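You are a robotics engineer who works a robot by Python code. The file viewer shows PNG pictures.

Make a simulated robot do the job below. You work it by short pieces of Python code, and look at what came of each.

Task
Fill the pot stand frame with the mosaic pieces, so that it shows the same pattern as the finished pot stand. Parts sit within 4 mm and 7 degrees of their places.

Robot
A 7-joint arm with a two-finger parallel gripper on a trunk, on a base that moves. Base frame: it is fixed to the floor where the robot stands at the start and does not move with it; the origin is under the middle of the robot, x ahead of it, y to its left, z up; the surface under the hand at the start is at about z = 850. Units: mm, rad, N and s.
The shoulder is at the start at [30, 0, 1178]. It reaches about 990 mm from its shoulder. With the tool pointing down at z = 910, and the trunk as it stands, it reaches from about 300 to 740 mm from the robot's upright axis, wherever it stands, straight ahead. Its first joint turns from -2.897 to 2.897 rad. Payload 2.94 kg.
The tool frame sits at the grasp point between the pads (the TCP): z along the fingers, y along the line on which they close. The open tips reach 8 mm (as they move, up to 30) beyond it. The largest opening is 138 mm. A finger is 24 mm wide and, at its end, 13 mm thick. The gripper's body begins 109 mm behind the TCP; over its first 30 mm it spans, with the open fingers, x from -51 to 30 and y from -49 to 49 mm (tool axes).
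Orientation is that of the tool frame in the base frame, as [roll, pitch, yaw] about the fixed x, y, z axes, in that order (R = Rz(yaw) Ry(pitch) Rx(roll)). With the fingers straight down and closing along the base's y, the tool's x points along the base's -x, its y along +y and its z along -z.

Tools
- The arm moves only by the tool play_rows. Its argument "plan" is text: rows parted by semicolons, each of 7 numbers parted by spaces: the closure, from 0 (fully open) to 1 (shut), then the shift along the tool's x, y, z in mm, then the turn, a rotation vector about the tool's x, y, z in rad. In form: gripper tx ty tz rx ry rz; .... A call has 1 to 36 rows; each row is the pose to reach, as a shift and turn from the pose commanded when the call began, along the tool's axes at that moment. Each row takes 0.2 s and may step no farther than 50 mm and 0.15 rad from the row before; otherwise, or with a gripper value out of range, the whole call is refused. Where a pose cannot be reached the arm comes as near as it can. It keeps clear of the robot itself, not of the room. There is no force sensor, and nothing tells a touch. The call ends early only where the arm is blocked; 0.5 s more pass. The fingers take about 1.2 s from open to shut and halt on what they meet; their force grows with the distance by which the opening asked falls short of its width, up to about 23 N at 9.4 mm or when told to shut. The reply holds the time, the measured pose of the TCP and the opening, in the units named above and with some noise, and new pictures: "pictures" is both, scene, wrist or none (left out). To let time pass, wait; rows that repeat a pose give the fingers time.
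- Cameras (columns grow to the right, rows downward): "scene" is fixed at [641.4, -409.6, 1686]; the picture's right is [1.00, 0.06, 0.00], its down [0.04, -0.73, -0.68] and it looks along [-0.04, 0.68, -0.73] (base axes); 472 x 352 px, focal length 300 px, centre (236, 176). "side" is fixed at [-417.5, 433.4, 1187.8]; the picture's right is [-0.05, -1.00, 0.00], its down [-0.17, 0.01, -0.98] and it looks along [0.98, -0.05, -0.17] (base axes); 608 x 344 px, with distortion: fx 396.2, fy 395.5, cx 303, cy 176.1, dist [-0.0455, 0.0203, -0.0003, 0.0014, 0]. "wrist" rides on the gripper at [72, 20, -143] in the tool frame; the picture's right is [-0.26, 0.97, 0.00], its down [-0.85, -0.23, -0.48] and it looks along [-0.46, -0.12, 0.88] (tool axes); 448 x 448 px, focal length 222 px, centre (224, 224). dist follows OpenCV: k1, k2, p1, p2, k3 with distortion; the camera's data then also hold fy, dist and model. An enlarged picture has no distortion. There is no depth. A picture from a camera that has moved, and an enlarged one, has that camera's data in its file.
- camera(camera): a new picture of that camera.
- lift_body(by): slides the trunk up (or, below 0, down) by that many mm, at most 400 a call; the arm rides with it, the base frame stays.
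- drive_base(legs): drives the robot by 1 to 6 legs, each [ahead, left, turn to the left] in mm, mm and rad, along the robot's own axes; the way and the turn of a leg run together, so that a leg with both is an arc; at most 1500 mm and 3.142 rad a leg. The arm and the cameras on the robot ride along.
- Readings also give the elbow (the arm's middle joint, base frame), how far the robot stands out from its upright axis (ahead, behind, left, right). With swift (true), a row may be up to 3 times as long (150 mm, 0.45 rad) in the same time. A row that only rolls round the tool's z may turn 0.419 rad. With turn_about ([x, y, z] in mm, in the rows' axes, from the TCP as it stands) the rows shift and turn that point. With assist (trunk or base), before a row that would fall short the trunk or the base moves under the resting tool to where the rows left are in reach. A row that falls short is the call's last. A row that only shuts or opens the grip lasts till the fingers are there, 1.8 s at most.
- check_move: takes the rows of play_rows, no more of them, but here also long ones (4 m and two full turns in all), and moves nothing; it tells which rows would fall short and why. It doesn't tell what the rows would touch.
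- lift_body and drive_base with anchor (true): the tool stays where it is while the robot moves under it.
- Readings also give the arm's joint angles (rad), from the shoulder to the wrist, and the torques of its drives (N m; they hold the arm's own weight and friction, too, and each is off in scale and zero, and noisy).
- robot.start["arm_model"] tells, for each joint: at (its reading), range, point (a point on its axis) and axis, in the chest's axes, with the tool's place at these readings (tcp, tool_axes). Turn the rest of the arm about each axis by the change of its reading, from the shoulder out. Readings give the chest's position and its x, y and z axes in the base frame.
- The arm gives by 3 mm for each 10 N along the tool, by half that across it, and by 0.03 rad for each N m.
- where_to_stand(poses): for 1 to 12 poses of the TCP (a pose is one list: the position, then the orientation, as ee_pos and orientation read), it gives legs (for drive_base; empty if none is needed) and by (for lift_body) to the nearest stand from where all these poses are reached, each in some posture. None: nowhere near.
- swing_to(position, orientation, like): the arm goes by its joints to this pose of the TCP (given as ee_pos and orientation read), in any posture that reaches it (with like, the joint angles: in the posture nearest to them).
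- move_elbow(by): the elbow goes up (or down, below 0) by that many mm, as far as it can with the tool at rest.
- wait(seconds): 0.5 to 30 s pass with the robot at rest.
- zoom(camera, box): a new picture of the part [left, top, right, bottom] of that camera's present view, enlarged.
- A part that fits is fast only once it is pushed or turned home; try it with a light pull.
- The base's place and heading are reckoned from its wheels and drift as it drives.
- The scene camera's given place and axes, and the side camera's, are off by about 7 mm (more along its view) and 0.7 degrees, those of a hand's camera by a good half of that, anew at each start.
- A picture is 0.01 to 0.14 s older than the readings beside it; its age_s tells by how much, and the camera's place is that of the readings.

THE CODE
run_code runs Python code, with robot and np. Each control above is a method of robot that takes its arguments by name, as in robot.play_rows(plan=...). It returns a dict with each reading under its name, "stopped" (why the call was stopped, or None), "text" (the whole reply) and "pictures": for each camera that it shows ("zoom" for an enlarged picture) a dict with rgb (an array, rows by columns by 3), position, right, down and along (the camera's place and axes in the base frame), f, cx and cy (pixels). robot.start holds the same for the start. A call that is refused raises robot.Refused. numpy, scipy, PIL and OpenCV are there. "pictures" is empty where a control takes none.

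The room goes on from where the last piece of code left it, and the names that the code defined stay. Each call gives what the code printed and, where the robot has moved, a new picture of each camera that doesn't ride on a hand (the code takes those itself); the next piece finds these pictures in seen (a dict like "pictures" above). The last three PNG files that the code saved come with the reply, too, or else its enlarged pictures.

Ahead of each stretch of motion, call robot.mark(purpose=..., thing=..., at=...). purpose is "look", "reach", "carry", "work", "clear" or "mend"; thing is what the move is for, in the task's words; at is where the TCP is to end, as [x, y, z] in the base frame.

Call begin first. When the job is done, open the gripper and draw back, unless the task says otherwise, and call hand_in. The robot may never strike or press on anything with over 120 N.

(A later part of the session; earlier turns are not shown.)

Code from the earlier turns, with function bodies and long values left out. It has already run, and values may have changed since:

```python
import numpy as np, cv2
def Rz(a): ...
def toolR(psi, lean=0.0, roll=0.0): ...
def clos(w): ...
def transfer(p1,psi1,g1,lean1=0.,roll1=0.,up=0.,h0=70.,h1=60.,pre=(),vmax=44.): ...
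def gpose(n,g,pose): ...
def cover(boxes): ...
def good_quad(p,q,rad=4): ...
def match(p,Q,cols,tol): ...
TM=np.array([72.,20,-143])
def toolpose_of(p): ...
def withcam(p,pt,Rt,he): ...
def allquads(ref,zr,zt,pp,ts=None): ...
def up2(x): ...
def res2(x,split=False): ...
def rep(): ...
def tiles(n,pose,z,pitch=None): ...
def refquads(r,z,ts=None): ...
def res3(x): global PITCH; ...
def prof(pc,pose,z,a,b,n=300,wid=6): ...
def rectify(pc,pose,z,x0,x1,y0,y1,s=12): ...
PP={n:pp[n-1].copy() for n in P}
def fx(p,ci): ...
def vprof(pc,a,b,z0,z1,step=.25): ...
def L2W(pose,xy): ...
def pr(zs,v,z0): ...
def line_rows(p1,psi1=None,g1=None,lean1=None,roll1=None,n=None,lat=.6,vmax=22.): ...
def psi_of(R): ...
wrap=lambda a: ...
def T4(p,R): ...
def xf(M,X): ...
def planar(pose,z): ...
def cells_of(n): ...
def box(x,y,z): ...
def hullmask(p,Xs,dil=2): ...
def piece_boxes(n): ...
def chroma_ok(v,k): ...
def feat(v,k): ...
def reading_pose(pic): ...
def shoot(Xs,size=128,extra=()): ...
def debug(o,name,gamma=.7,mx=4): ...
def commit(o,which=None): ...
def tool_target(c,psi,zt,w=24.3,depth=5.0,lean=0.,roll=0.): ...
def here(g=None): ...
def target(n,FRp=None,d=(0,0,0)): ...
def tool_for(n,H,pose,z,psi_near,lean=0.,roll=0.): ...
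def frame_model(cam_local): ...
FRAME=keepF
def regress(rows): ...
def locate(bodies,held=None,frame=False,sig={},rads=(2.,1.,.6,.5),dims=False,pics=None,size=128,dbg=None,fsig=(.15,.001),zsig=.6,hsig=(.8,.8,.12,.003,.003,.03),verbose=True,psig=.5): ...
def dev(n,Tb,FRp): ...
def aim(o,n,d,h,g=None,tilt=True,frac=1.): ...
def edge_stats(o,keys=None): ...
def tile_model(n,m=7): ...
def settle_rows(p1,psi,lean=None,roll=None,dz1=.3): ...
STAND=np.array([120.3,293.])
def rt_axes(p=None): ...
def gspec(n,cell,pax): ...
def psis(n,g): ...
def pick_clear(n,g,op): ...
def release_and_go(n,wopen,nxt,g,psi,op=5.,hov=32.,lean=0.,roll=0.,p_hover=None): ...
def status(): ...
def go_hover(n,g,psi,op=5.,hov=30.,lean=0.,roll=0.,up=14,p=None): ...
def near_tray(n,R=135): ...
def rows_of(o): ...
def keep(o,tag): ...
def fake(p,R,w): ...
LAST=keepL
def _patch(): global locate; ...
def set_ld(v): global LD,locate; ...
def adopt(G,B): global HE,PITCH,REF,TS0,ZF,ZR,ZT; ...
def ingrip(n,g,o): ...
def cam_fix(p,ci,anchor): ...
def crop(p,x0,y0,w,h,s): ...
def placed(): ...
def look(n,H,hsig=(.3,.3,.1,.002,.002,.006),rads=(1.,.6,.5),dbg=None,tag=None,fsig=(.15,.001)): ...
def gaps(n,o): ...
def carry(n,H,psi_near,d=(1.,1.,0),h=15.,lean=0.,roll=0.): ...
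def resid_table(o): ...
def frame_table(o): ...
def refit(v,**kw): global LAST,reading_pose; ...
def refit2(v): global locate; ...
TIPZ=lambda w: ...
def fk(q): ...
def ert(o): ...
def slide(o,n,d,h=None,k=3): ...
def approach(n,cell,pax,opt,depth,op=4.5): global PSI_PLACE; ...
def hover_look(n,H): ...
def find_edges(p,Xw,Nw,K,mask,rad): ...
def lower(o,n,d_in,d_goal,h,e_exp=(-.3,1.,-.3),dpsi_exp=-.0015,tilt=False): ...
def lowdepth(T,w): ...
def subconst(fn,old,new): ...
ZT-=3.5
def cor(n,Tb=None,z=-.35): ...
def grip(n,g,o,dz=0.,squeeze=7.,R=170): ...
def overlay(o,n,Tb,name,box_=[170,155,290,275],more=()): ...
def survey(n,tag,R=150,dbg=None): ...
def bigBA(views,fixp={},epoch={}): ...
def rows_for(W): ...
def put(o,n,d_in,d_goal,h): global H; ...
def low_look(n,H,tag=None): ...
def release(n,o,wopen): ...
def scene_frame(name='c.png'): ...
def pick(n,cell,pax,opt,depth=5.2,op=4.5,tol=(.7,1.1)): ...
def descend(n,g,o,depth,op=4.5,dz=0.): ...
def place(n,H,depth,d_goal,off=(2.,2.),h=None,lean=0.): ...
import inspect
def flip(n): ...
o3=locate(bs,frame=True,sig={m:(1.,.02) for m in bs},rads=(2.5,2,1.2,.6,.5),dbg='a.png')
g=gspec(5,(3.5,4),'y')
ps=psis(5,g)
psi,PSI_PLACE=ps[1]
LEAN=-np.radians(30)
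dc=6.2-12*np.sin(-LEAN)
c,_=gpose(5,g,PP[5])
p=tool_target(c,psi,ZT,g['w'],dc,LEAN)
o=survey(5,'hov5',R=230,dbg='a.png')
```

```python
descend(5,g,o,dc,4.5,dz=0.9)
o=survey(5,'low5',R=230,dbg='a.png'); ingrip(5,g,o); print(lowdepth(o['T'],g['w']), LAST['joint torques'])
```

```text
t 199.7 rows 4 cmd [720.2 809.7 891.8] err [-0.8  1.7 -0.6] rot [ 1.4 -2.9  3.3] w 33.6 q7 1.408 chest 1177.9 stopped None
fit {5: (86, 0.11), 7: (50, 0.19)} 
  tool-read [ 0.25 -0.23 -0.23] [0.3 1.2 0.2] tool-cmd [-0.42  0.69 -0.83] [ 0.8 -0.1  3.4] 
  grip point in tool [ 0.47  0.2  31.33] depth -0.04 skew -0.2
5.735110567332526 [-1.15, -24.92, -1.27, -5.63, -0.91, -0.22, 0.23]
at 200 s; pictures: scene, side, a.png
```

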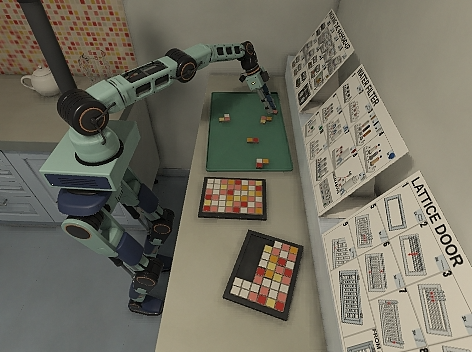

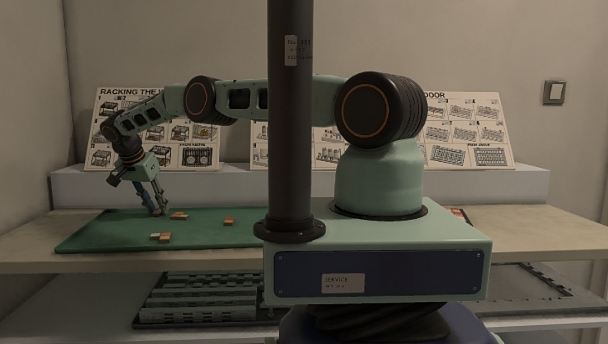

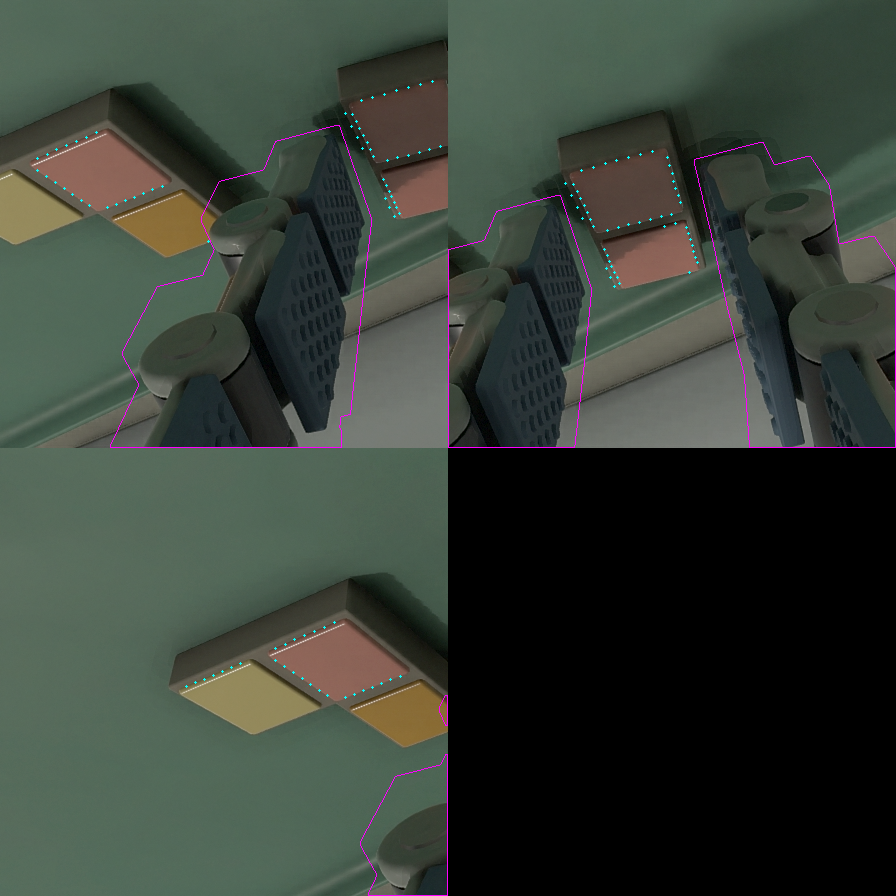

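```python
H,c,og=grip(5,g,o,dz=-0.6,squeeze=8,R=230)
depth=lowdepth(og['T'],g['w']); print(depth, LAST['joint torques'])
```

```text
grip point in tool [ 0.47  0.2  31.33] depth -0.04 skew -0.2
t 200.4 rows 2 cmd [720.2 809.7 891.2] err [ 0.5  1.2 -0.4] rot [ 1.4 -2.9  3.3] w 24.4 q7 1.403 chest 1177.9 stopped None
fit {5: (42, 0.11), 7: (51, 0.09)} 
  tool-read [ 0.05 -0.32 -0.6 ] [ 0.5  1.1 -0. ] tool-cmd [ 0.27  0.76 -0.95] [ 1.4 -1.5  3.4] 
  grip point in tool [ 1.13 -0.12 30.13] depth 1.16 skew -0.2
6.467471188835589 [-0.98, -24.67, -1.56, -6.14, -0.99, -0.26, 0.18]
at 200 s; pictures: scene, side, grip.png
```

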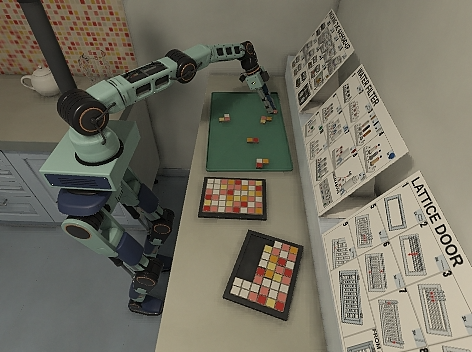

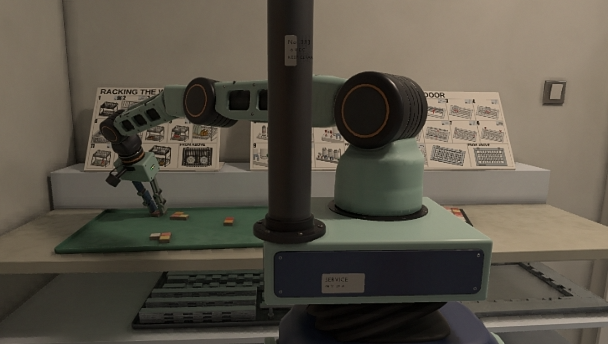

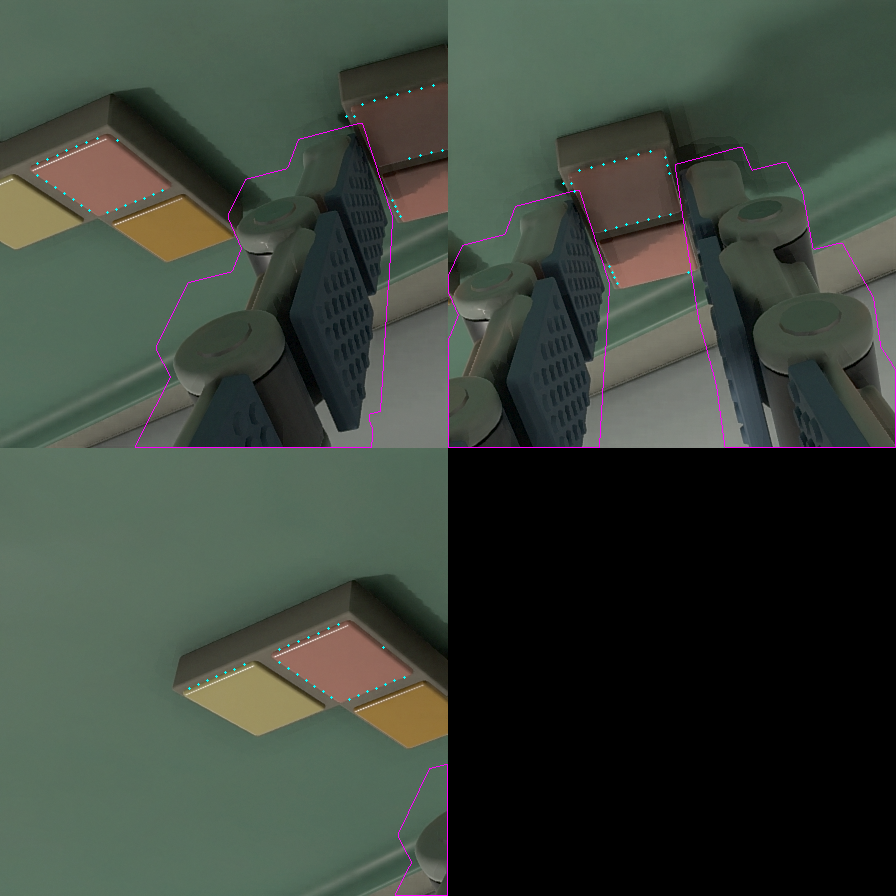

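```python
d_goal=np.array([1.5,-1.2,0]); d_in=d_goal+[0,2.4,0]
carry(5,H,PSI_PLACE,d=d_in+[-.3,.5,0],h=15,lean=LEAN)
o=hover_look(5,H); print(LAST['joint torques'])
```

```text
t 205.6 rows 24 cmd [665.6  27.9 908.9] err [-1.9  1.2 -0.4] rot [-2.5  0.2 -3.1] w 24.4 q7 1.901 chest 1178.6 stopped None
fit {1: (38, 0.13), 2: (132, 0.04), 8: (81, 0.07), 10: (53, 0.09), 14: (42, 0.07), 16: (162, 0.07), 17: (9, 0.04), 'h': (63, 0.05), 'f': (264, 0.02), 3: (180, 0.08), 4: (112, 0.07), 9: (77, 0.06), 11: (123, 0.05), 12: (153, 0.09), 15: (77, 0.15)} 
  tool-read [ 0.36  0.31 -0.05] [-0.5  0.5  1.6] tool-cmd [-1.66  1.56 -0.33] [-1.9  1.  -1. ] ('held d', [-0.289, 0.055, 0.038, -0.001, 0.002, -0.001])
  placed: 1:(-0.8,-1.9,0.0) 2:(1.3,-1.3,-0.4) 3:(-1.8,-0.8,-0.3) 4:(-0.7,-0.7,-0.3) 8:(1.5,-1.8,0.0) 9:(-0.8,-1.3,-0.2) 10:(-1.1,-1.0,0.6) 11:(-1.2,-0.7,0.1) 12:(-0.0,-1.0,-0.2) 14:(-1.6,-0.5,0.0) 15:(-1.1,-0.5,0.2) 16:(0.7,-1.4,-0.2) 17:(-1.0,-1.0,0.4) frame [699.495   2.451   1.294]
  HELD 5: dx 1.87 dy 3.82 turn -0.10 h [14.75 14.66]  gaps {'-y:17': 5.67, '-y:2': 6.07}
  err r,t,z [-2.18  0.68 -0.33]
[-0.57, -19.36, -3.69, -5.08, -0.62, 0.4, 0.16]
at 206 s; pictures: scene, side, a.png
```

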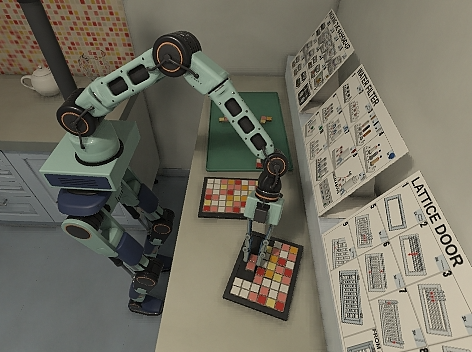

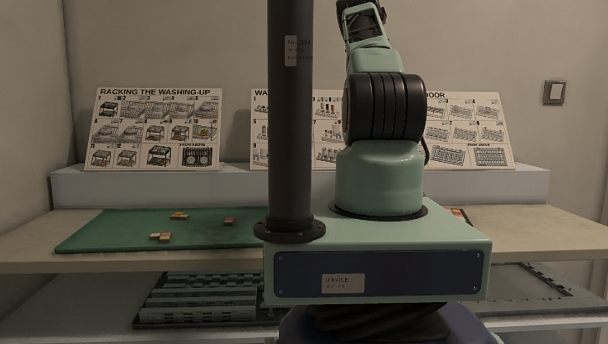

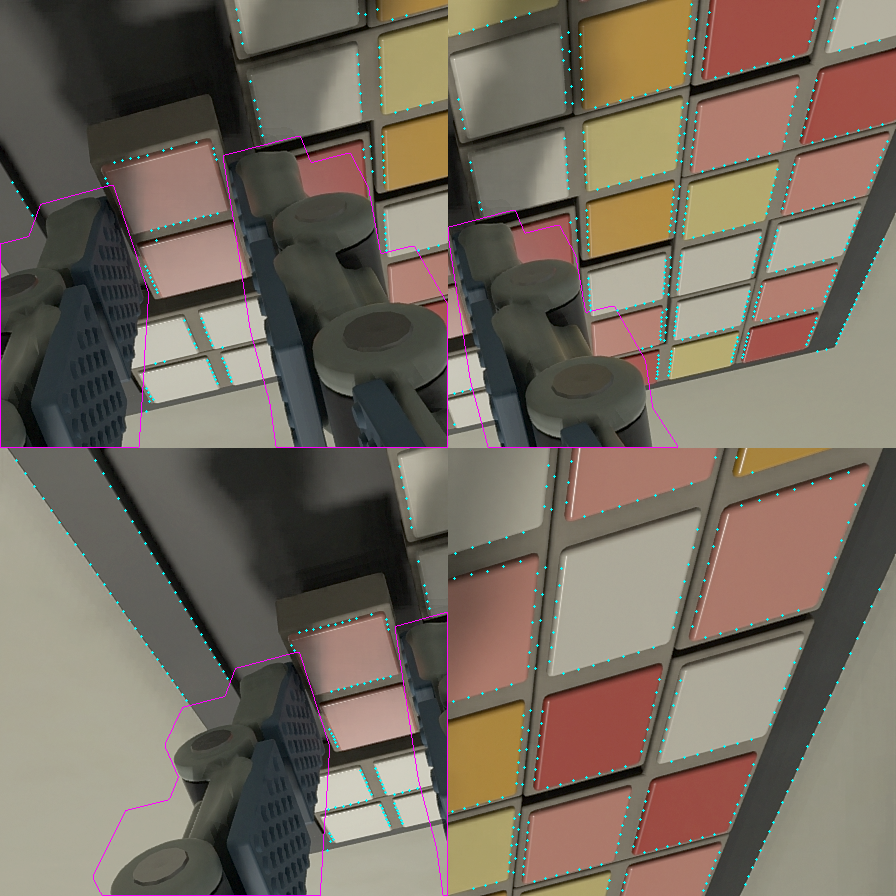

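```python
o=put(o,5,d_in,np.array([1.5,-1.4,0]),7.3)
```

```text
t 207.3 rows 7 cmd [669.1  26.7 901.5] err [-1.7 -0.3 -0.1] rot [-2.4  3.9 -4.3] w 24.4 q7 1.915 chest 1177.7 stopped None
fit {1: (42, 0.27), 2: (149, 0.06), 8: (144, 0.1), 10: (51, 0.11), 14: (45, 0.19), 16: (256, 0.08), 'h': (90, 0.05), 3: (168, 0.08), 4: (98, 0.06), 9: (63, 0.06), 11: (136, 0.07), 12: (174, 0.09), 'f': (272, 0.02), 15: (101, 0.09)} 
  tool-read [0.72 0.58 0.34] [-0.5 -0.8  1.7] tool-cmd [-0.29  0.54 -0.31] [-2.1  2.  -2.5] ('held d', [-0.012, 0.003, 0.002, -0.0, 0.001, 0.0])
  placed: 1:(-0.8,-1.8,0.0) 2:(1.3,-1.3,-0.3) 3:(-1.8,-0.8,-0.3) 4:(-0.8,-0.7,-0.3) 8:(1.4,-1.9,0.0) 9:(-0.8,-1.3,-0.2) 10:(-1.1,-0.9,0.7) 11:(-1.2,-0.7,0.2) 12:(-0.0,-1.0,-0.2) 14:(-2.3,-0.4,0.2) 15:(-1.1,-0.4,0.3) 16:(0.7,-1.4,-0.2) 17:(-1.0,-1.1,0.4) frame [699.487   2.465   1.293]
  HELD 5: dx 0.94 dy -1.51 turn -0.03 h [7.41 7.29]  gaps {'-y:17': 0.35, '-y:2': 0.74}
  err r,t,z [-0.5   0.35 -0.31] torques [-0.49, -20.0, -3.51, -4.54, -0.69, 0.29, 0.15]
at 207 s; pictures: scene, side, b.png
```

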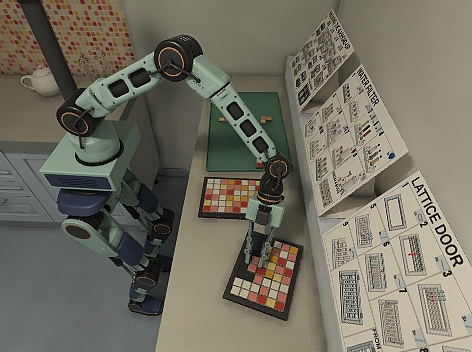

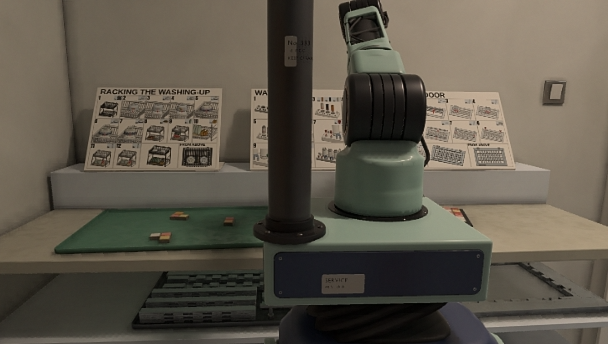

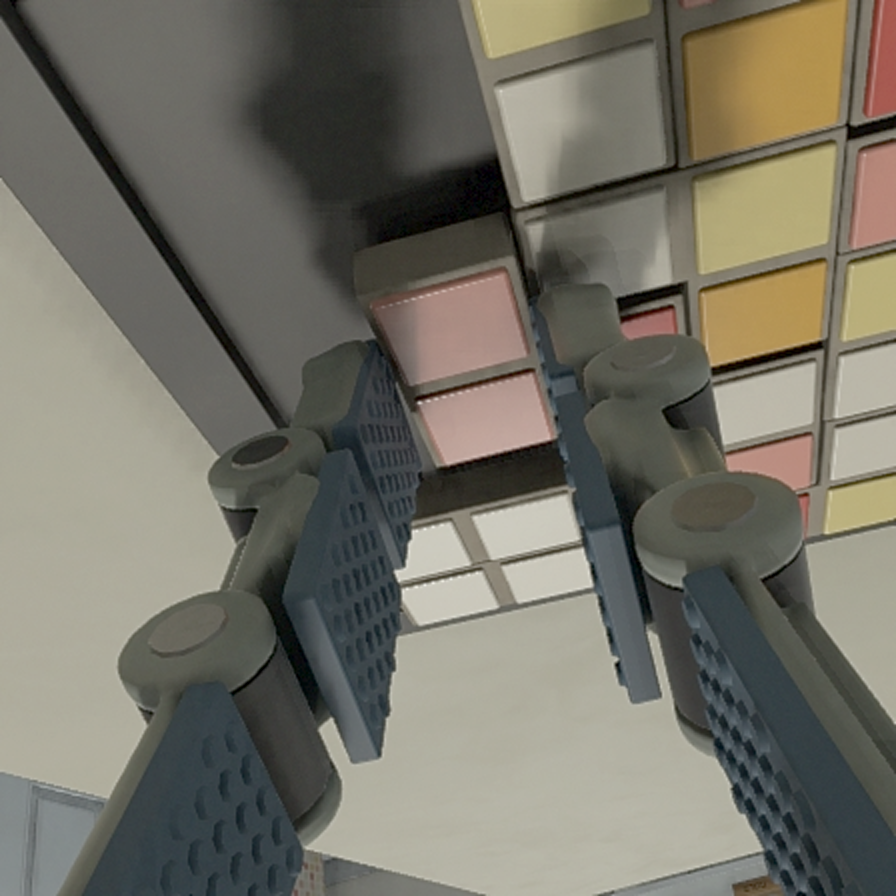

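```python
o2=release(5,o,30)
for n,cell,ax in ((7,(2,4.5),'y'),(7,(2,4),'x')):
    g=gspec(n,cell,ax); print(n,cell,ax,g); psis(n,g); print('   ',pick_clear(n,g,4.5))
```

```text
t 208.3 rows 1 cmd [669.1  26.7 901.5] err [-1.6 -0.3  0. ] rot [-1.   1.7 -3.3] w 29.6 q7 1.916 chest 1177.7 stopped None
fit {2: (73, 0.17), 3: (149, 0.07), 4: (89, 0.06), 5: (87, 0.07), 8: (124, 0.1), 9: (25, 0.03), 10: (12, 0.11), 11: (106, 0.05), 12: (175, 0.09), 14: (31, 0.08), 16: (147, 0.13), 'f': (259, 0.02), 1: (19, 0.15), 15: (95, 0.12)} 
  tool-read [0.69 0.54 0.29] [-1.1  0.1  1. ] tool-cmd [-0.24  0.54 -0.28] [-2.1  1.5 -2.6] 
  placed: 1:(-0.8,-1.9,0.1) 2:(1.3,-1.3,-0.3) 3:(-1.7,-0.8,-0.3) 4:(-0.7,-0.8,-0.3) 5:(0.3,-1.4,0.1) 8:(1.3,-1.8,0.1) 9:(-0.8,-1.3,-0.2) 10:(-1.1,-1.0,0.7) 11:(-1.2,-0.7,0.1) 12:(0.0,-1.0,-0.1) 14:(-2.4,-0.2,0.2) 15:(-1.1,-0.5,0.3) 16:(0.7,-1.4,-0.2) 17:(-1.0,-1.1,0.5) frame [699.457   2.453   1.293]
7 (2, 4.5) y {'c': array([  0.        , -12.62039261]), 'ax': 1, 'w': np.float64(49.540785225876604)}
  7 pick psi -8 q7 0.96 r 722 camx 623 | place psi 74 q7 -1.73 r 607 camx 602
  7 pick psi 172 q7 -2.18 r 722 camx 760 | place psi -106 q7 1.41 r 607 camx 680
    ((np.float64(95.2), 13), np.float64(69.0))
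7 (2, 4) x {'c': array([  0.        , -25.24078523]), 'ax': 0, 'w': np.float64(24.3)}
  7 pick psi -98 q7 2.52 r 713 camx 719 | place psi -16 q7 -0.16 r 619 camx 589
  7 pick psi 82 q7 -0.62 r 713 camx 661 | place psi -196 q7 2.98 r 619 camx 716
    ((np.float64(112.9), 13), np.float64(60.6))
at 208 s; pictures: scene, side, rel.png
```

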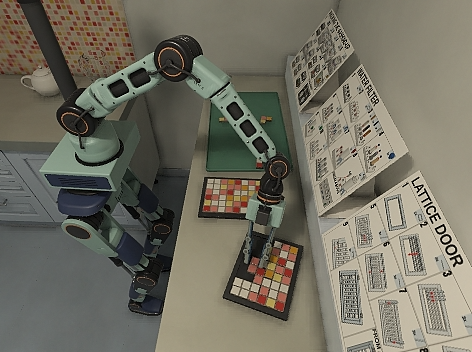

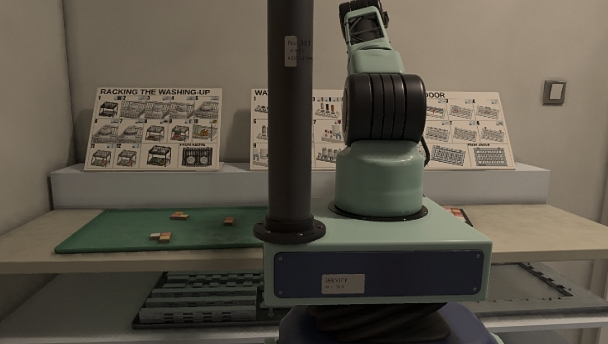

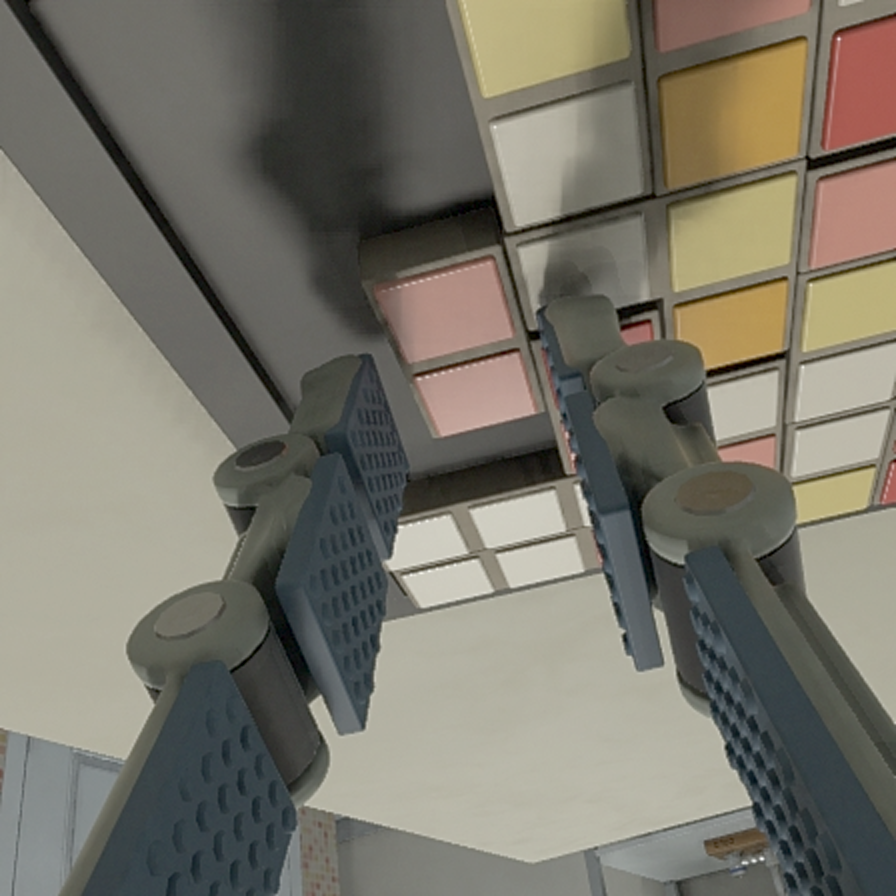

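```python
g,H,depth=pick(7,(2,3.84),'x',0,depth=5.1)
print(depth)
```

```text
7 pick psi -98 q7 2.51 r 710 camx 718 | place psi -16 q7 -0.16 r 623 camx 593
  7 pick psi 82 q7 -0.63 r 710 camx 660 | place psi -196 q7 2.98 r 623 camx 720
  finger room ((np.float64(108.8), 13), np.float64(61.4))
t 213.2 rows 22 cmd [689.2 718.4 917.8] err [-0.9  1.   0.3] rot [-4.4  5.2  2.2] w 32.3 q7 2.393 chest 1178.2 stopped None
fit {7: (98, 0.07)} 
  tool-read [ 0.15 -0.12  0.35] [-0.2 -0.1 -0.1] tool-cmd [-0.61  0.66  0.41] [-3.6  4.8  2. ] 
t 214.3 rows 4 cmd [689.2 718.2 889.7] err [ 0.2  1.  -0.1] rot [-2.4  4.9 -2.6] w 32.3 q7 2.393 chest 1178.2 stopped None
fit {7: (100, 0.07)} 
  tool-read [-0.25  0.05 -0.01] [0.  0.  0.1] tool-cmd [-0.46  1.06 -0.04] [-2.2  5.2 -2.2] 
  grip point in tool [-0.34  1.2  26.08] depth 5.21 skew 0.2
  grip point in tool [-0.34  1.2  26.08] depth 5.21 skew 0.2
t 215.4 rows 1 cmd [689.2 718.2 889.7] err [ 0.2  1.1 -0.3] rot [-0.7 -5.5 -3.6] w 25.0 q7 2.396 chest 1178.2 stopped None
fit {7: (84, 0.08)} 
  tool-read [-0.12 -0.16  0.02] [0.1 0.  0.1] tool-cmd [-0.1   1.38 -0.45] [-0.5 -4.7 -2.8] 
  grip point in tool [-0.09 -0.2  25.67] depth 5.61 skew -0.0
5.612339635871901
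at 215 s; pictures: scene, side, grip.png
```

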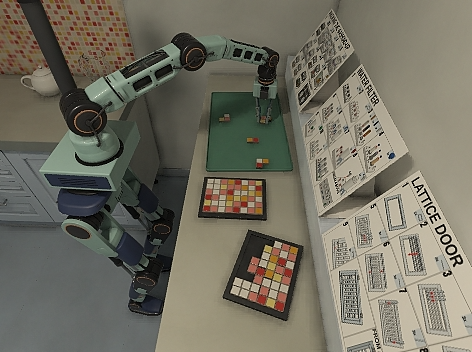

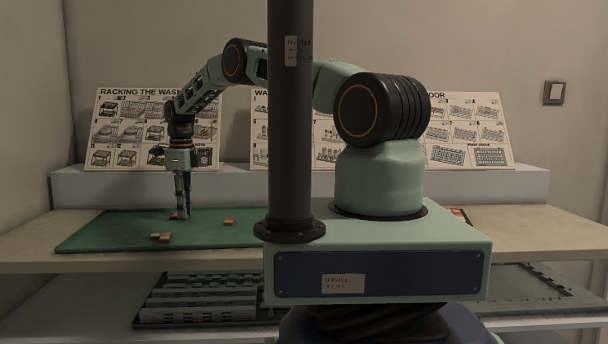

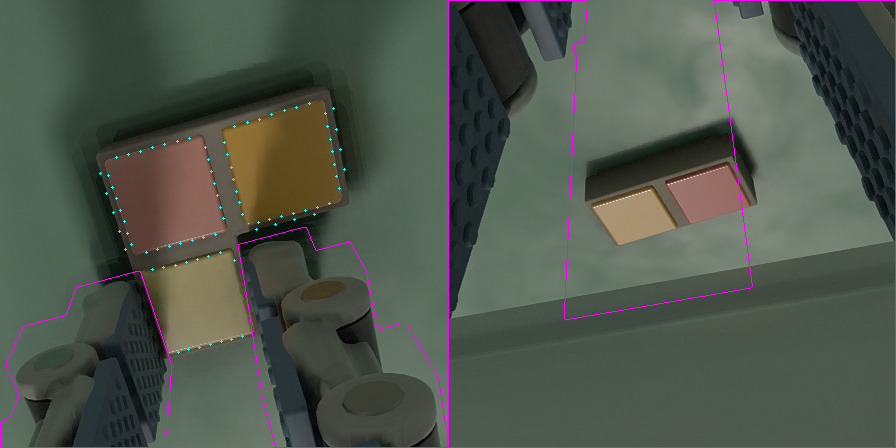

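```python
carry(7,H,PSI_PLACE,d=np.array([-0.7,1.8,0]),h=14.)
o=hover_look(7,H); print(LAST['joint torques'])
```

```text
t 220.5 rows 23 cmd [654.6 -24.6 906.9] err [-0.2  2.2  0.3] rot [-4.6  4.4  5. ] w 25.0 q7 -0.051 chest 1177.8 stopped None
fit {5: (77, 0.04), 14: (107, 0.09), 17: (84, 0.05), 'h': (453, 0.06), 'f': (246, 0.05), 2: (87, 0.11), 4: (110, 0.13), 8: (64, 0.06), 9: (48, 0.05), 10: (94, 0.06), 11: (52, 0.06), 12: (70, 0.12), 16: (83, 0.11), 3: (12, 0.15), 1: (98, 0.09)} 
  tool-read [-0.8  -0.66  0.64] [ 0.4 -0.5 -1.5] tool-cmd [-1.64  1.32  0.58] [-3.6  3.3  2.7] ('held d', [-0.025, 0.135, -0.078, -0.002, 0.0, -0.002])
  placed: 1:(-0.9,-2.0,0.2) 2:(1.2,-1.4,-0.4) 3:(-1.8,-0.8,-0.3) 4:(-0.7,-0.8,-0.4) 5:(0.3,-1.3,0.0) 8:(1.6,-1.9,0.2) 9:(-0.8,-1.6,-0.1) 10:(-1.1,-1.2,0.6) 11:(-1.2,-1.0,0.1) 12:(0.0,-1.0,-0.0) 14:(-1.5,-0.4,-0.1) 15:(-1.1,-0.6,0.3) 16:(0.7,-1.4,-0.2) 17:(-1.0,-1.1,0.2) frame [699.405   2.458   1.294]
  HELD 7: dx -0.05 dy 3.90 turn 0.03 h [14.61 14.38 14.62]  gaps {'-x:14': 2.3, '+y:rim': -2.7, '-y:5': 6.2, '+x:5': 1.37, '-y:17': 6.05}
  err r,t,z [-2.08  0.3   0.58]
[-0.82, -20.81, 2.12, -5.32, 0.0, 0.09, 0.15]
at 220 s; pictures: scene, side, a.png
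```

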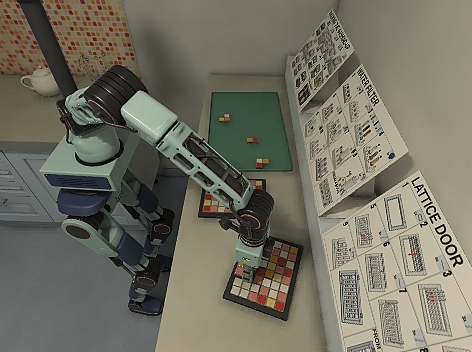

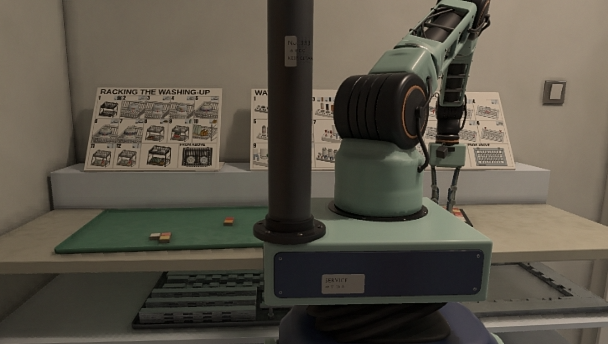

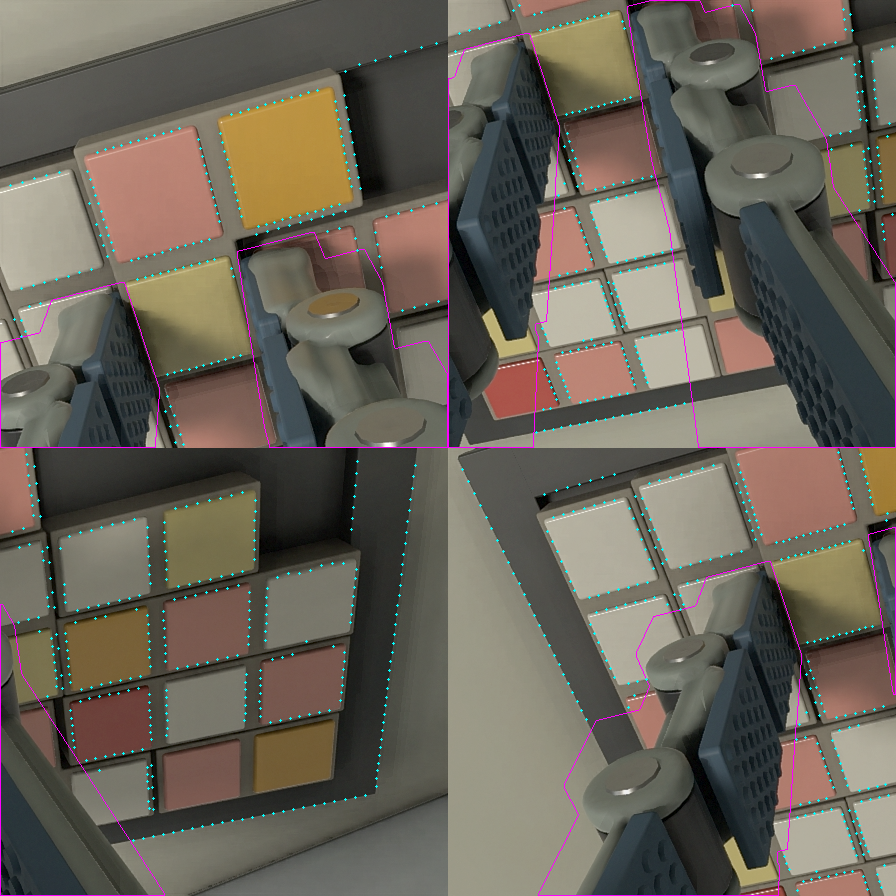

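```python
o=put(o,7,np.array([-0.6,1.4,0]),np.array([-0.7,-1.0,0]),6.5)
```

```text
t 221.9 rows 7 cmd [657.7 -26.3 899.7] err [-0.8  1.3  0.3] rot [-4.6  4.4  1.3] w 25.0 q7 -0.054 chest 1177.8 stopped None
fit {2: (102, 0.14), 5: (81, 0.04), 14: (83, 0.08), 17: (76, 0.04), 'h': (372, 0.05), 'f': (261, 0.06), 3: (18, 0.07), 4: (92, 0.12), 8: (69, 0.05), 9: (44, 0.03), 10: (78, 0.04), 11: (52, 0.06), 16: (75, 0.13), 12: (69, 0.11), 1: (62, 0.09)} 
  tool-read [ 0.19 -0.3   0.09] [2.5 0.2 0.2] tool-cmd [-0.46  0.21  0.98] [-2.3  4.8  0.9] ('held d', [-0.008, -0.001, -0.017, -0.0, -0.0, -0.001])
  placed: 1:(-0.9,-2.0,0.2) 2:(1.2,-1.4,-0.5) 3:(-1.8,-0.9,-0.3) 4:(-0.7,-0.8,-0.4) 5:(0.3,-1.3,0.1) 8:(1.6,-1.8,0.3) 9:(-0.9,-1.6,-0.0) 10:(-1.1,-1.2,0.6) 11:(-1.2,-1.0,0.1) 12:(0.0,-1.0,-0.1) 14:(-1.4,-0.4,-0.1) 15:(-1.1,-0.6,0.3) 16:(0.7,-1.5,-0.3) 17:(-1.0,-1.2,0.1) frame [699.377   2.479   1.294]
  HELD 7: dx -1.55 dy -0.96 turn 0.11 h [7.78 7.58 7.76]  gaps {'-x:14': 0.79, '+y:rim': 2.12, '-y:5': 1.36, '+x:5': 2.85, '-y:17': 1.25}
  err r,t,z [-0.51 -0.05  0.98] torques [-1.35, -20.92, 1.69, -4.91, 0.18, -0.03, 0.17]
at 222 s; pictures: scene, side, b.png
```

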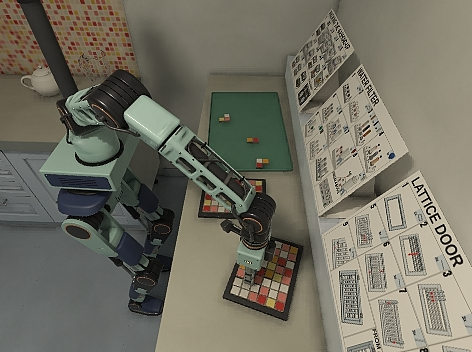

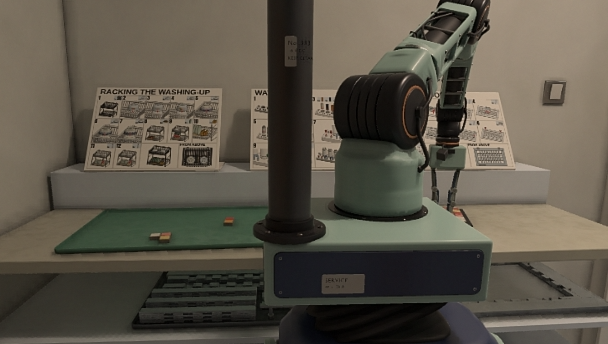

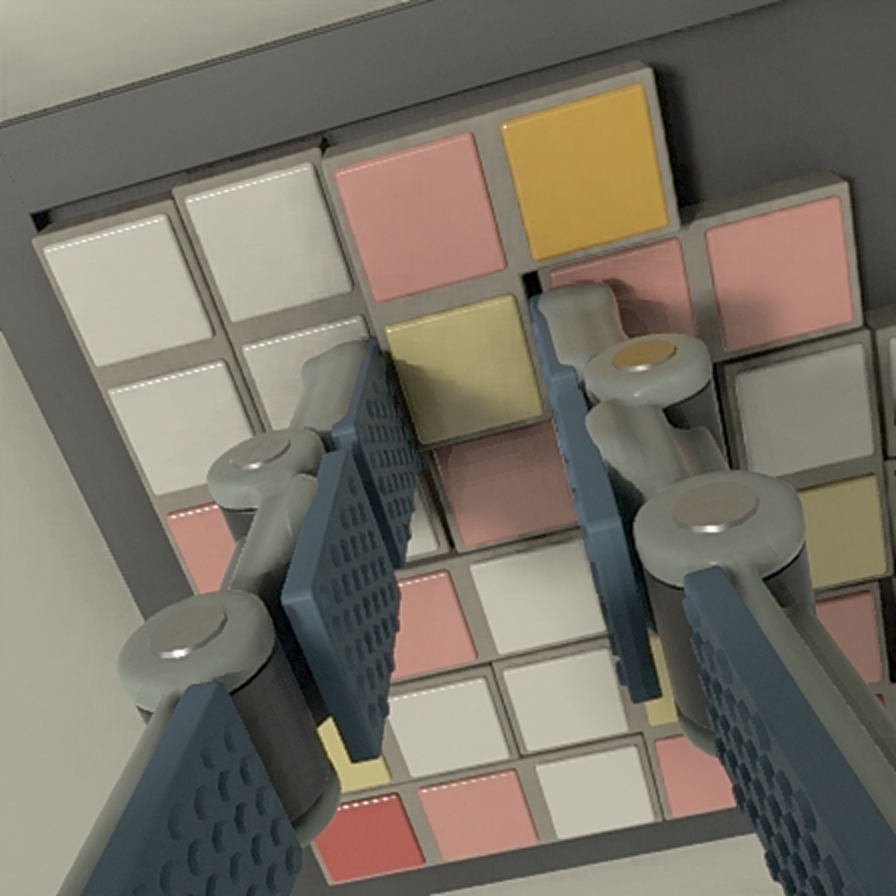

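```python
slide(o,7,(-1.3,-0.96,0),h=6.9,k=2)
o=low_look(7,H,'setP7')
```

```text
t 222.7 rows 2 cmd [657.8 -26.  899. ] err [0.9 1.4 0.1] rot [-4.6  4.4  1.3] w 25.0 q7 -0.051 chest 1177.8 stopped None
fit {5: (90, 0.04), 14: (91, 0.11), 17: (47, 0.03), 'h': (326, 0.05), 'f': (326, 0.05), 2: (95, 0.15), 3: (24, 0.18), 4: (86, 0.11), 8: (131, 0.05), 9: (24, 0.01), 10: (59, 0.04), 11: (37, 0.07), 16: (147, 0.17), 12: (120, 0.11), 1: (64, 0.1)} 
  tool-read [-0.09  0.44 -0.23] [1.7 0.3 0.7] tool-cmd [-0.04  1.6   0.1 ] [-3.1  4.   1.1] ('held d', [-0.011, 0.001, -0.011, -0.0, 0.0, -0.001])
  placed: 1:(-0.9,-2.0,0.2) 2:(1.2,-1.5,-0.4) 3:(-1.7,-0.9,-0.3) 4:(-0.7,-0.8,-0.5) 5:(0.3,-1.3,0.2) 8:(1.6,-1.9,0.3) 9:(-0.8,-1.7,-0.0) 10:(-1.1,-1.2,0.5) 11:(-1.2,-1.0,0.1) 12:(0.0,-1.0,-0.1) 14:(-1.5,-0.4,0.3) 15:(-1.1,-0.6,0.3) 16:(0.7,-1.6,-0.5) 17:(-0.9,-1.4,0.1) frame [699.331   2.463   1.294]
  HELD 7: dx 0.15 dy -1.06 turn 0.11 h [6.2  5.98 6.2 ]  gaps {'-x:14': 2.68, '+y:rim': 2.21, '-y:5': 1.28, '+x:5': 1.16, '-y:17': 1.36}
  err r,t,z [-0.85  1.35  0.1 ] torques [-0.58, -21.07, 1.81, -4.5, 0.12, -0.01, 0.14]
at 223 s; pictures: scene, side, b.png
```

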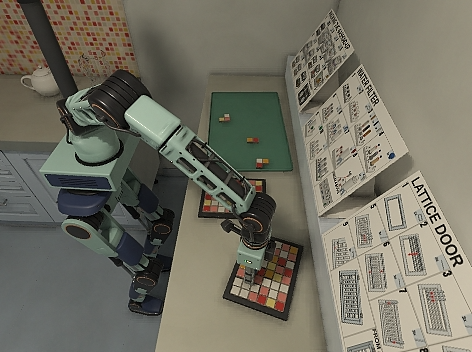

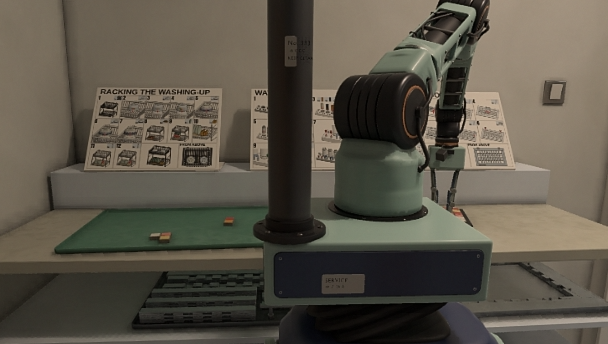

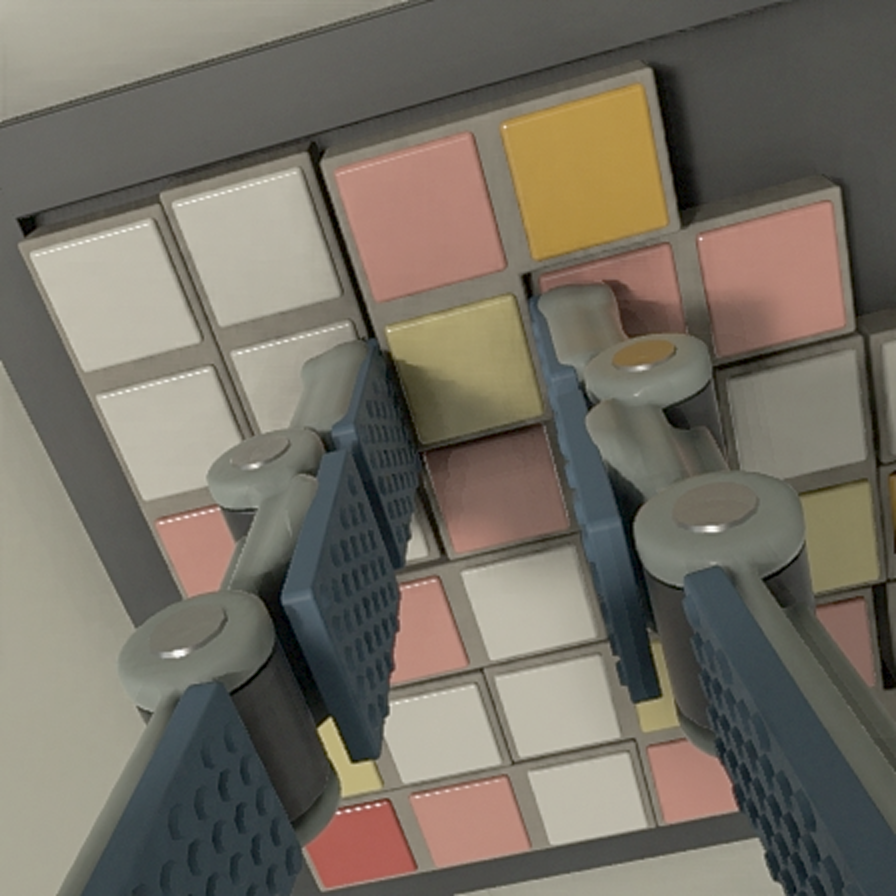

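```python
o2=release(7,o,30)
for n,cell,ax in ((18,(5,4.5),'y'),(18,(5,3.84),'x'),(18,(3.84,5),'y'),(6,(6,3.84),'x'),(6,(7.16,5),'y'),(6,(6.5,5),'x'),(6,(6,4.5),'y'),(13,(7,3.5),'x'),(13,(7,3.5),'y')):
    g=gspec(n,cell,ax); print(n,cell,ax,g['w']); psis(n,g); print('   ',pick_clear(n,g,4.5))
```

```text
t 223.3 rows 1 cmd [657.8 -26.  899. ] err [0.8 1.2 0.2] rot [-4.6  4.4  1.3] w 29.9 q7 -0.052 chest 1177.8 stopped None
fit {2: (82, 0.11), 4: (106, 0.11), 5: (50, 0.06), 7: (201, 0.06), 8: (59, 0.05), 9: (50, 0.06), 10: (99, 0.04), 11: (57, 0.06), 14: (110, 0.07), 16: (103, 0.1), 17: (109, 0.05), 'f': (272, 0.05), 3: (22, 0.21), 12: (114, 0.13), 1: (103, 0.11)} 
  tool-read [-0.19  0.43 -0.19] [ 1.7 -0.1  0.3] tool-cmd [-0.2   1.38  0.24] [-3.1  3.6  0.7] 
  placed: 1:(-0.9,-1.9,0.3) 2:(1.2,-1.6,-0.4) 3:(-1.8,-0.9,-0.3) 4:(-0.7,-0.8,-0.4) 5:(0.3,-1.2,0.1) 7:(-0.4,-1.8,0.6) 8:(1.6,-1.8,0.3) 9:(-0.9,-1.7,0.1) 10:(-1.1,-1.2,0.5) 11:(-1.3,-1.0,0.0) 12:(0.0,-1.0,-0.0) 14:(-1.5,-0.4,-0.1) 15:(-1.1,-0.6,0.3) 16:(0.7,-1.4,-0.4) 17:(-0.9,-1.5,0.2) frame [699.332   2.472   1.293]
18 (5, 4.5) y 49.540785225876604
  18 pick psi -90 q7 2.03 r 593 camx 710 | place psi -106 q7 1.53 r 592 camx 700
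  18 pick psi 90 q7 -1.11 r 593 camx 669 | place psi 74 q7 -1.61 r 592 camx 622
    ((np.float64(102.2), 13), np.float64(31.1))
18 (5, 3.84) x 24.3
  18 pick psi -0 q7 0.45 r 609 camx 634 | place psi -16 q7 -0.04 r 608 camx 613
  18 pick psi 180 q7 -2.69 r 609 camx 778 | place psi -196 q7 3.10 r 608 camx 741
    ((np.float64(85.7), 13), np.float64(14.6))
18 (3.84, 5) y 24.3
  18 pick psi -90 q7 1.99 r 573 camx 697 | place psi -106 q7 1.48 r 584 camx 680
  18 pick psi 90 q7 -1.15 r 573 camx 656 | place psi 74 q7 -1.66 r 584 camx 602
    ((np.float64(131.5), 13), np.float64(3.9))
6 (6, 3.84) x 24.3
  6 pick psi -80 q7 2.42 r 612 camx 529 | place psi 164 q7 -3.14 r 605 camx 748
  6 pick psi 100 q7 -0.72 r 612 camx 514 | place psi -16 q7 0.00 r 605 camx 620
    ((np.float64(160.9), 13), np.float64(45.0))
6 (7.16, 5) y 24.3
  6 pick psi 10 q7 0.85 r 571 camx 423 | place psi -106 q7 1.62 r 574 camx 703
  6 pick psi 190 q7 -2.30 r 571 camx 572 | place psi 74 q7 -1.52 r 574 camx 625
    ((np.float64(114.0), 13), np.float64(34.5))
6 (6.5, 5) x 49.540785225876604
  6 pick psi -80 q7 2.40 r 584 camx 521 | place psi 164 q7 -3.12 r 575 camx 723
  6 pick psi 100 q7 -0.74 r 584 camx 507 | place psi -16 q7 0.02 r 575 camx 596
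    ((np.float64(131.6), 13), np.float64(22.7))
6 (6, 4.5) y 49.540785225876604
  6 pick psi 10 q7 0.83 r 602 camx 450 | place psi -106 q7 1.57 r 589 camx 707
  6 pick psi 190 q7 -2.31 r 602 camx 599 | place psi 74 q7 -1.57 r 589 camx 629
    ((np.float64(114.0), 13), np.float64(61.3))
13 (7, 3.5) x 24.3
  13 pick psi 1 q7 0.66 r 603 camx 575 | place psi 164 q7 -3.09 r 612 camx 763
  13 pick psi 181 q7 -2.48 r 603 camx 719 | place psi -16 q7 0.05 r 612 camx 635
    ((np.float64(85.0), 18), np.float64(131.5))
13 (7, 3.5) y 49.540785225876604
  13 pick psi -89 q7 2.23 r 603 camx 666 | place psi 74 q7 -1.52 r 612 camx 660
  13 pick psi 91 q7 -0.91 r 603 camx 629 | place psi -106 q7 1.62 r 612 camx 738
    ((np.float64(102.6), 18), np.float64(102.3))
at 223 s; pictures: scene, side, rel.png
```

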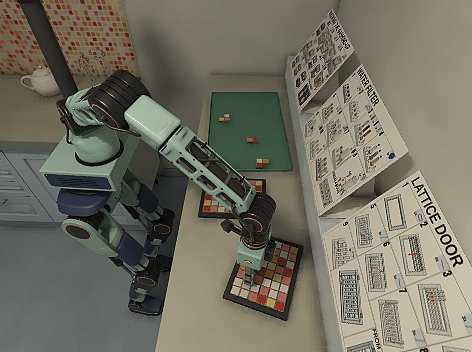

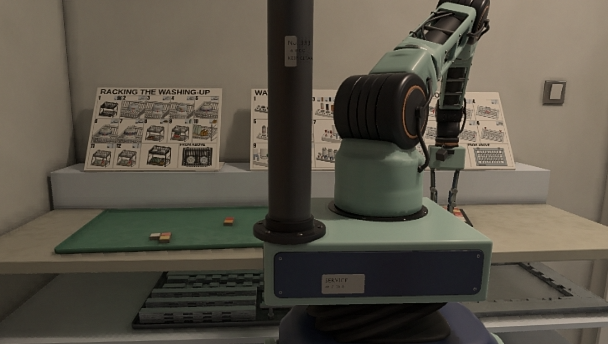

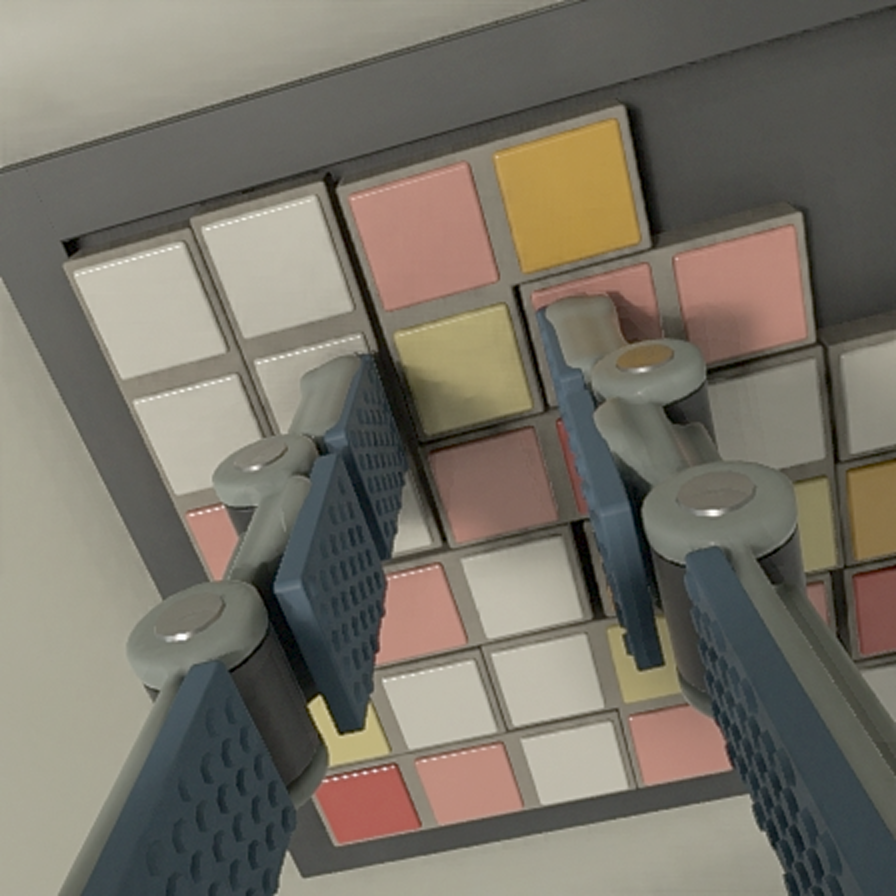

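```python
g,H,depth=pick(18,(5,3.84),'x',0,depth=5.1)
print(depth)
```

```text
18 pick psi -0 q7 0.45 r 609 camx 634 | place psi -16 q7 -0.04 r 608 camx 613
  18 pick psi 180 q7 -2.69 r 609 camx 778 | place psi -196 q7 3.10 r 608 camx 741
  finger room ((np.float64(85.7), 13), np.float64(14.6))
t 227.2 rows 17 cmd [706.1 460.  917.8] err [-1.   1.8 -2.2] rot [-2.6  3.  -2.2] w 33.1 q7 0.59 chest 1177.4 stopped None
fit {18: (101, 0.07), 13: (66, 0.09)} 
  tool-read [0.14 0.05 0.31] [-0.9 -0.  -0.2] tool-cmd [-1.18  0.93 -1.43] [-4.   4.  -2.3] 
t 228.3 rows 4 cmd [706.4 459.3 890. ] err [-0.4  2.5 -0.2] rot [-0.6  3.   0. ] w 33.1 q7 0.599 chest 1177.4 stopped None
fit {18: (95, 0.09), 13: (66, 0.1)} 
  tool-read [-0.19  0.18  0.11] [-1.2  0.1  0.1] tool-cmd [-1.07  1.91  0.09] [-3.8  3.9 -0.2] 
  grip point in tool [-0.8  -1.29 26.49] depth 4.79 skew -0.0
  grip point in tool [-0.8  -1.29 26.49] depth 4.79 skew -0.0
t 229.4 rows 1 cmd [706.4 459.3 890. ] err [-0.5  2.5 -0.2] rot [-2.6  3.   0. ] w 24.8 q7 0.599 chest 1177.4 stopped None
fit {18: (78, 0.07), 13: (66, 0.1)} 
  tool-read [-0.18  0.2   0.06] [-1.   0.1  0.3] tool-cmd [-1.15  1.91  0.05] [-5.1  3.9  0. ] 
  grip point in tool [-0.67 -0.41 26.45] depth 4.84 skew -0.1
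4.835138134872935
at 229 s; pictures: scene, side, grip.png
```

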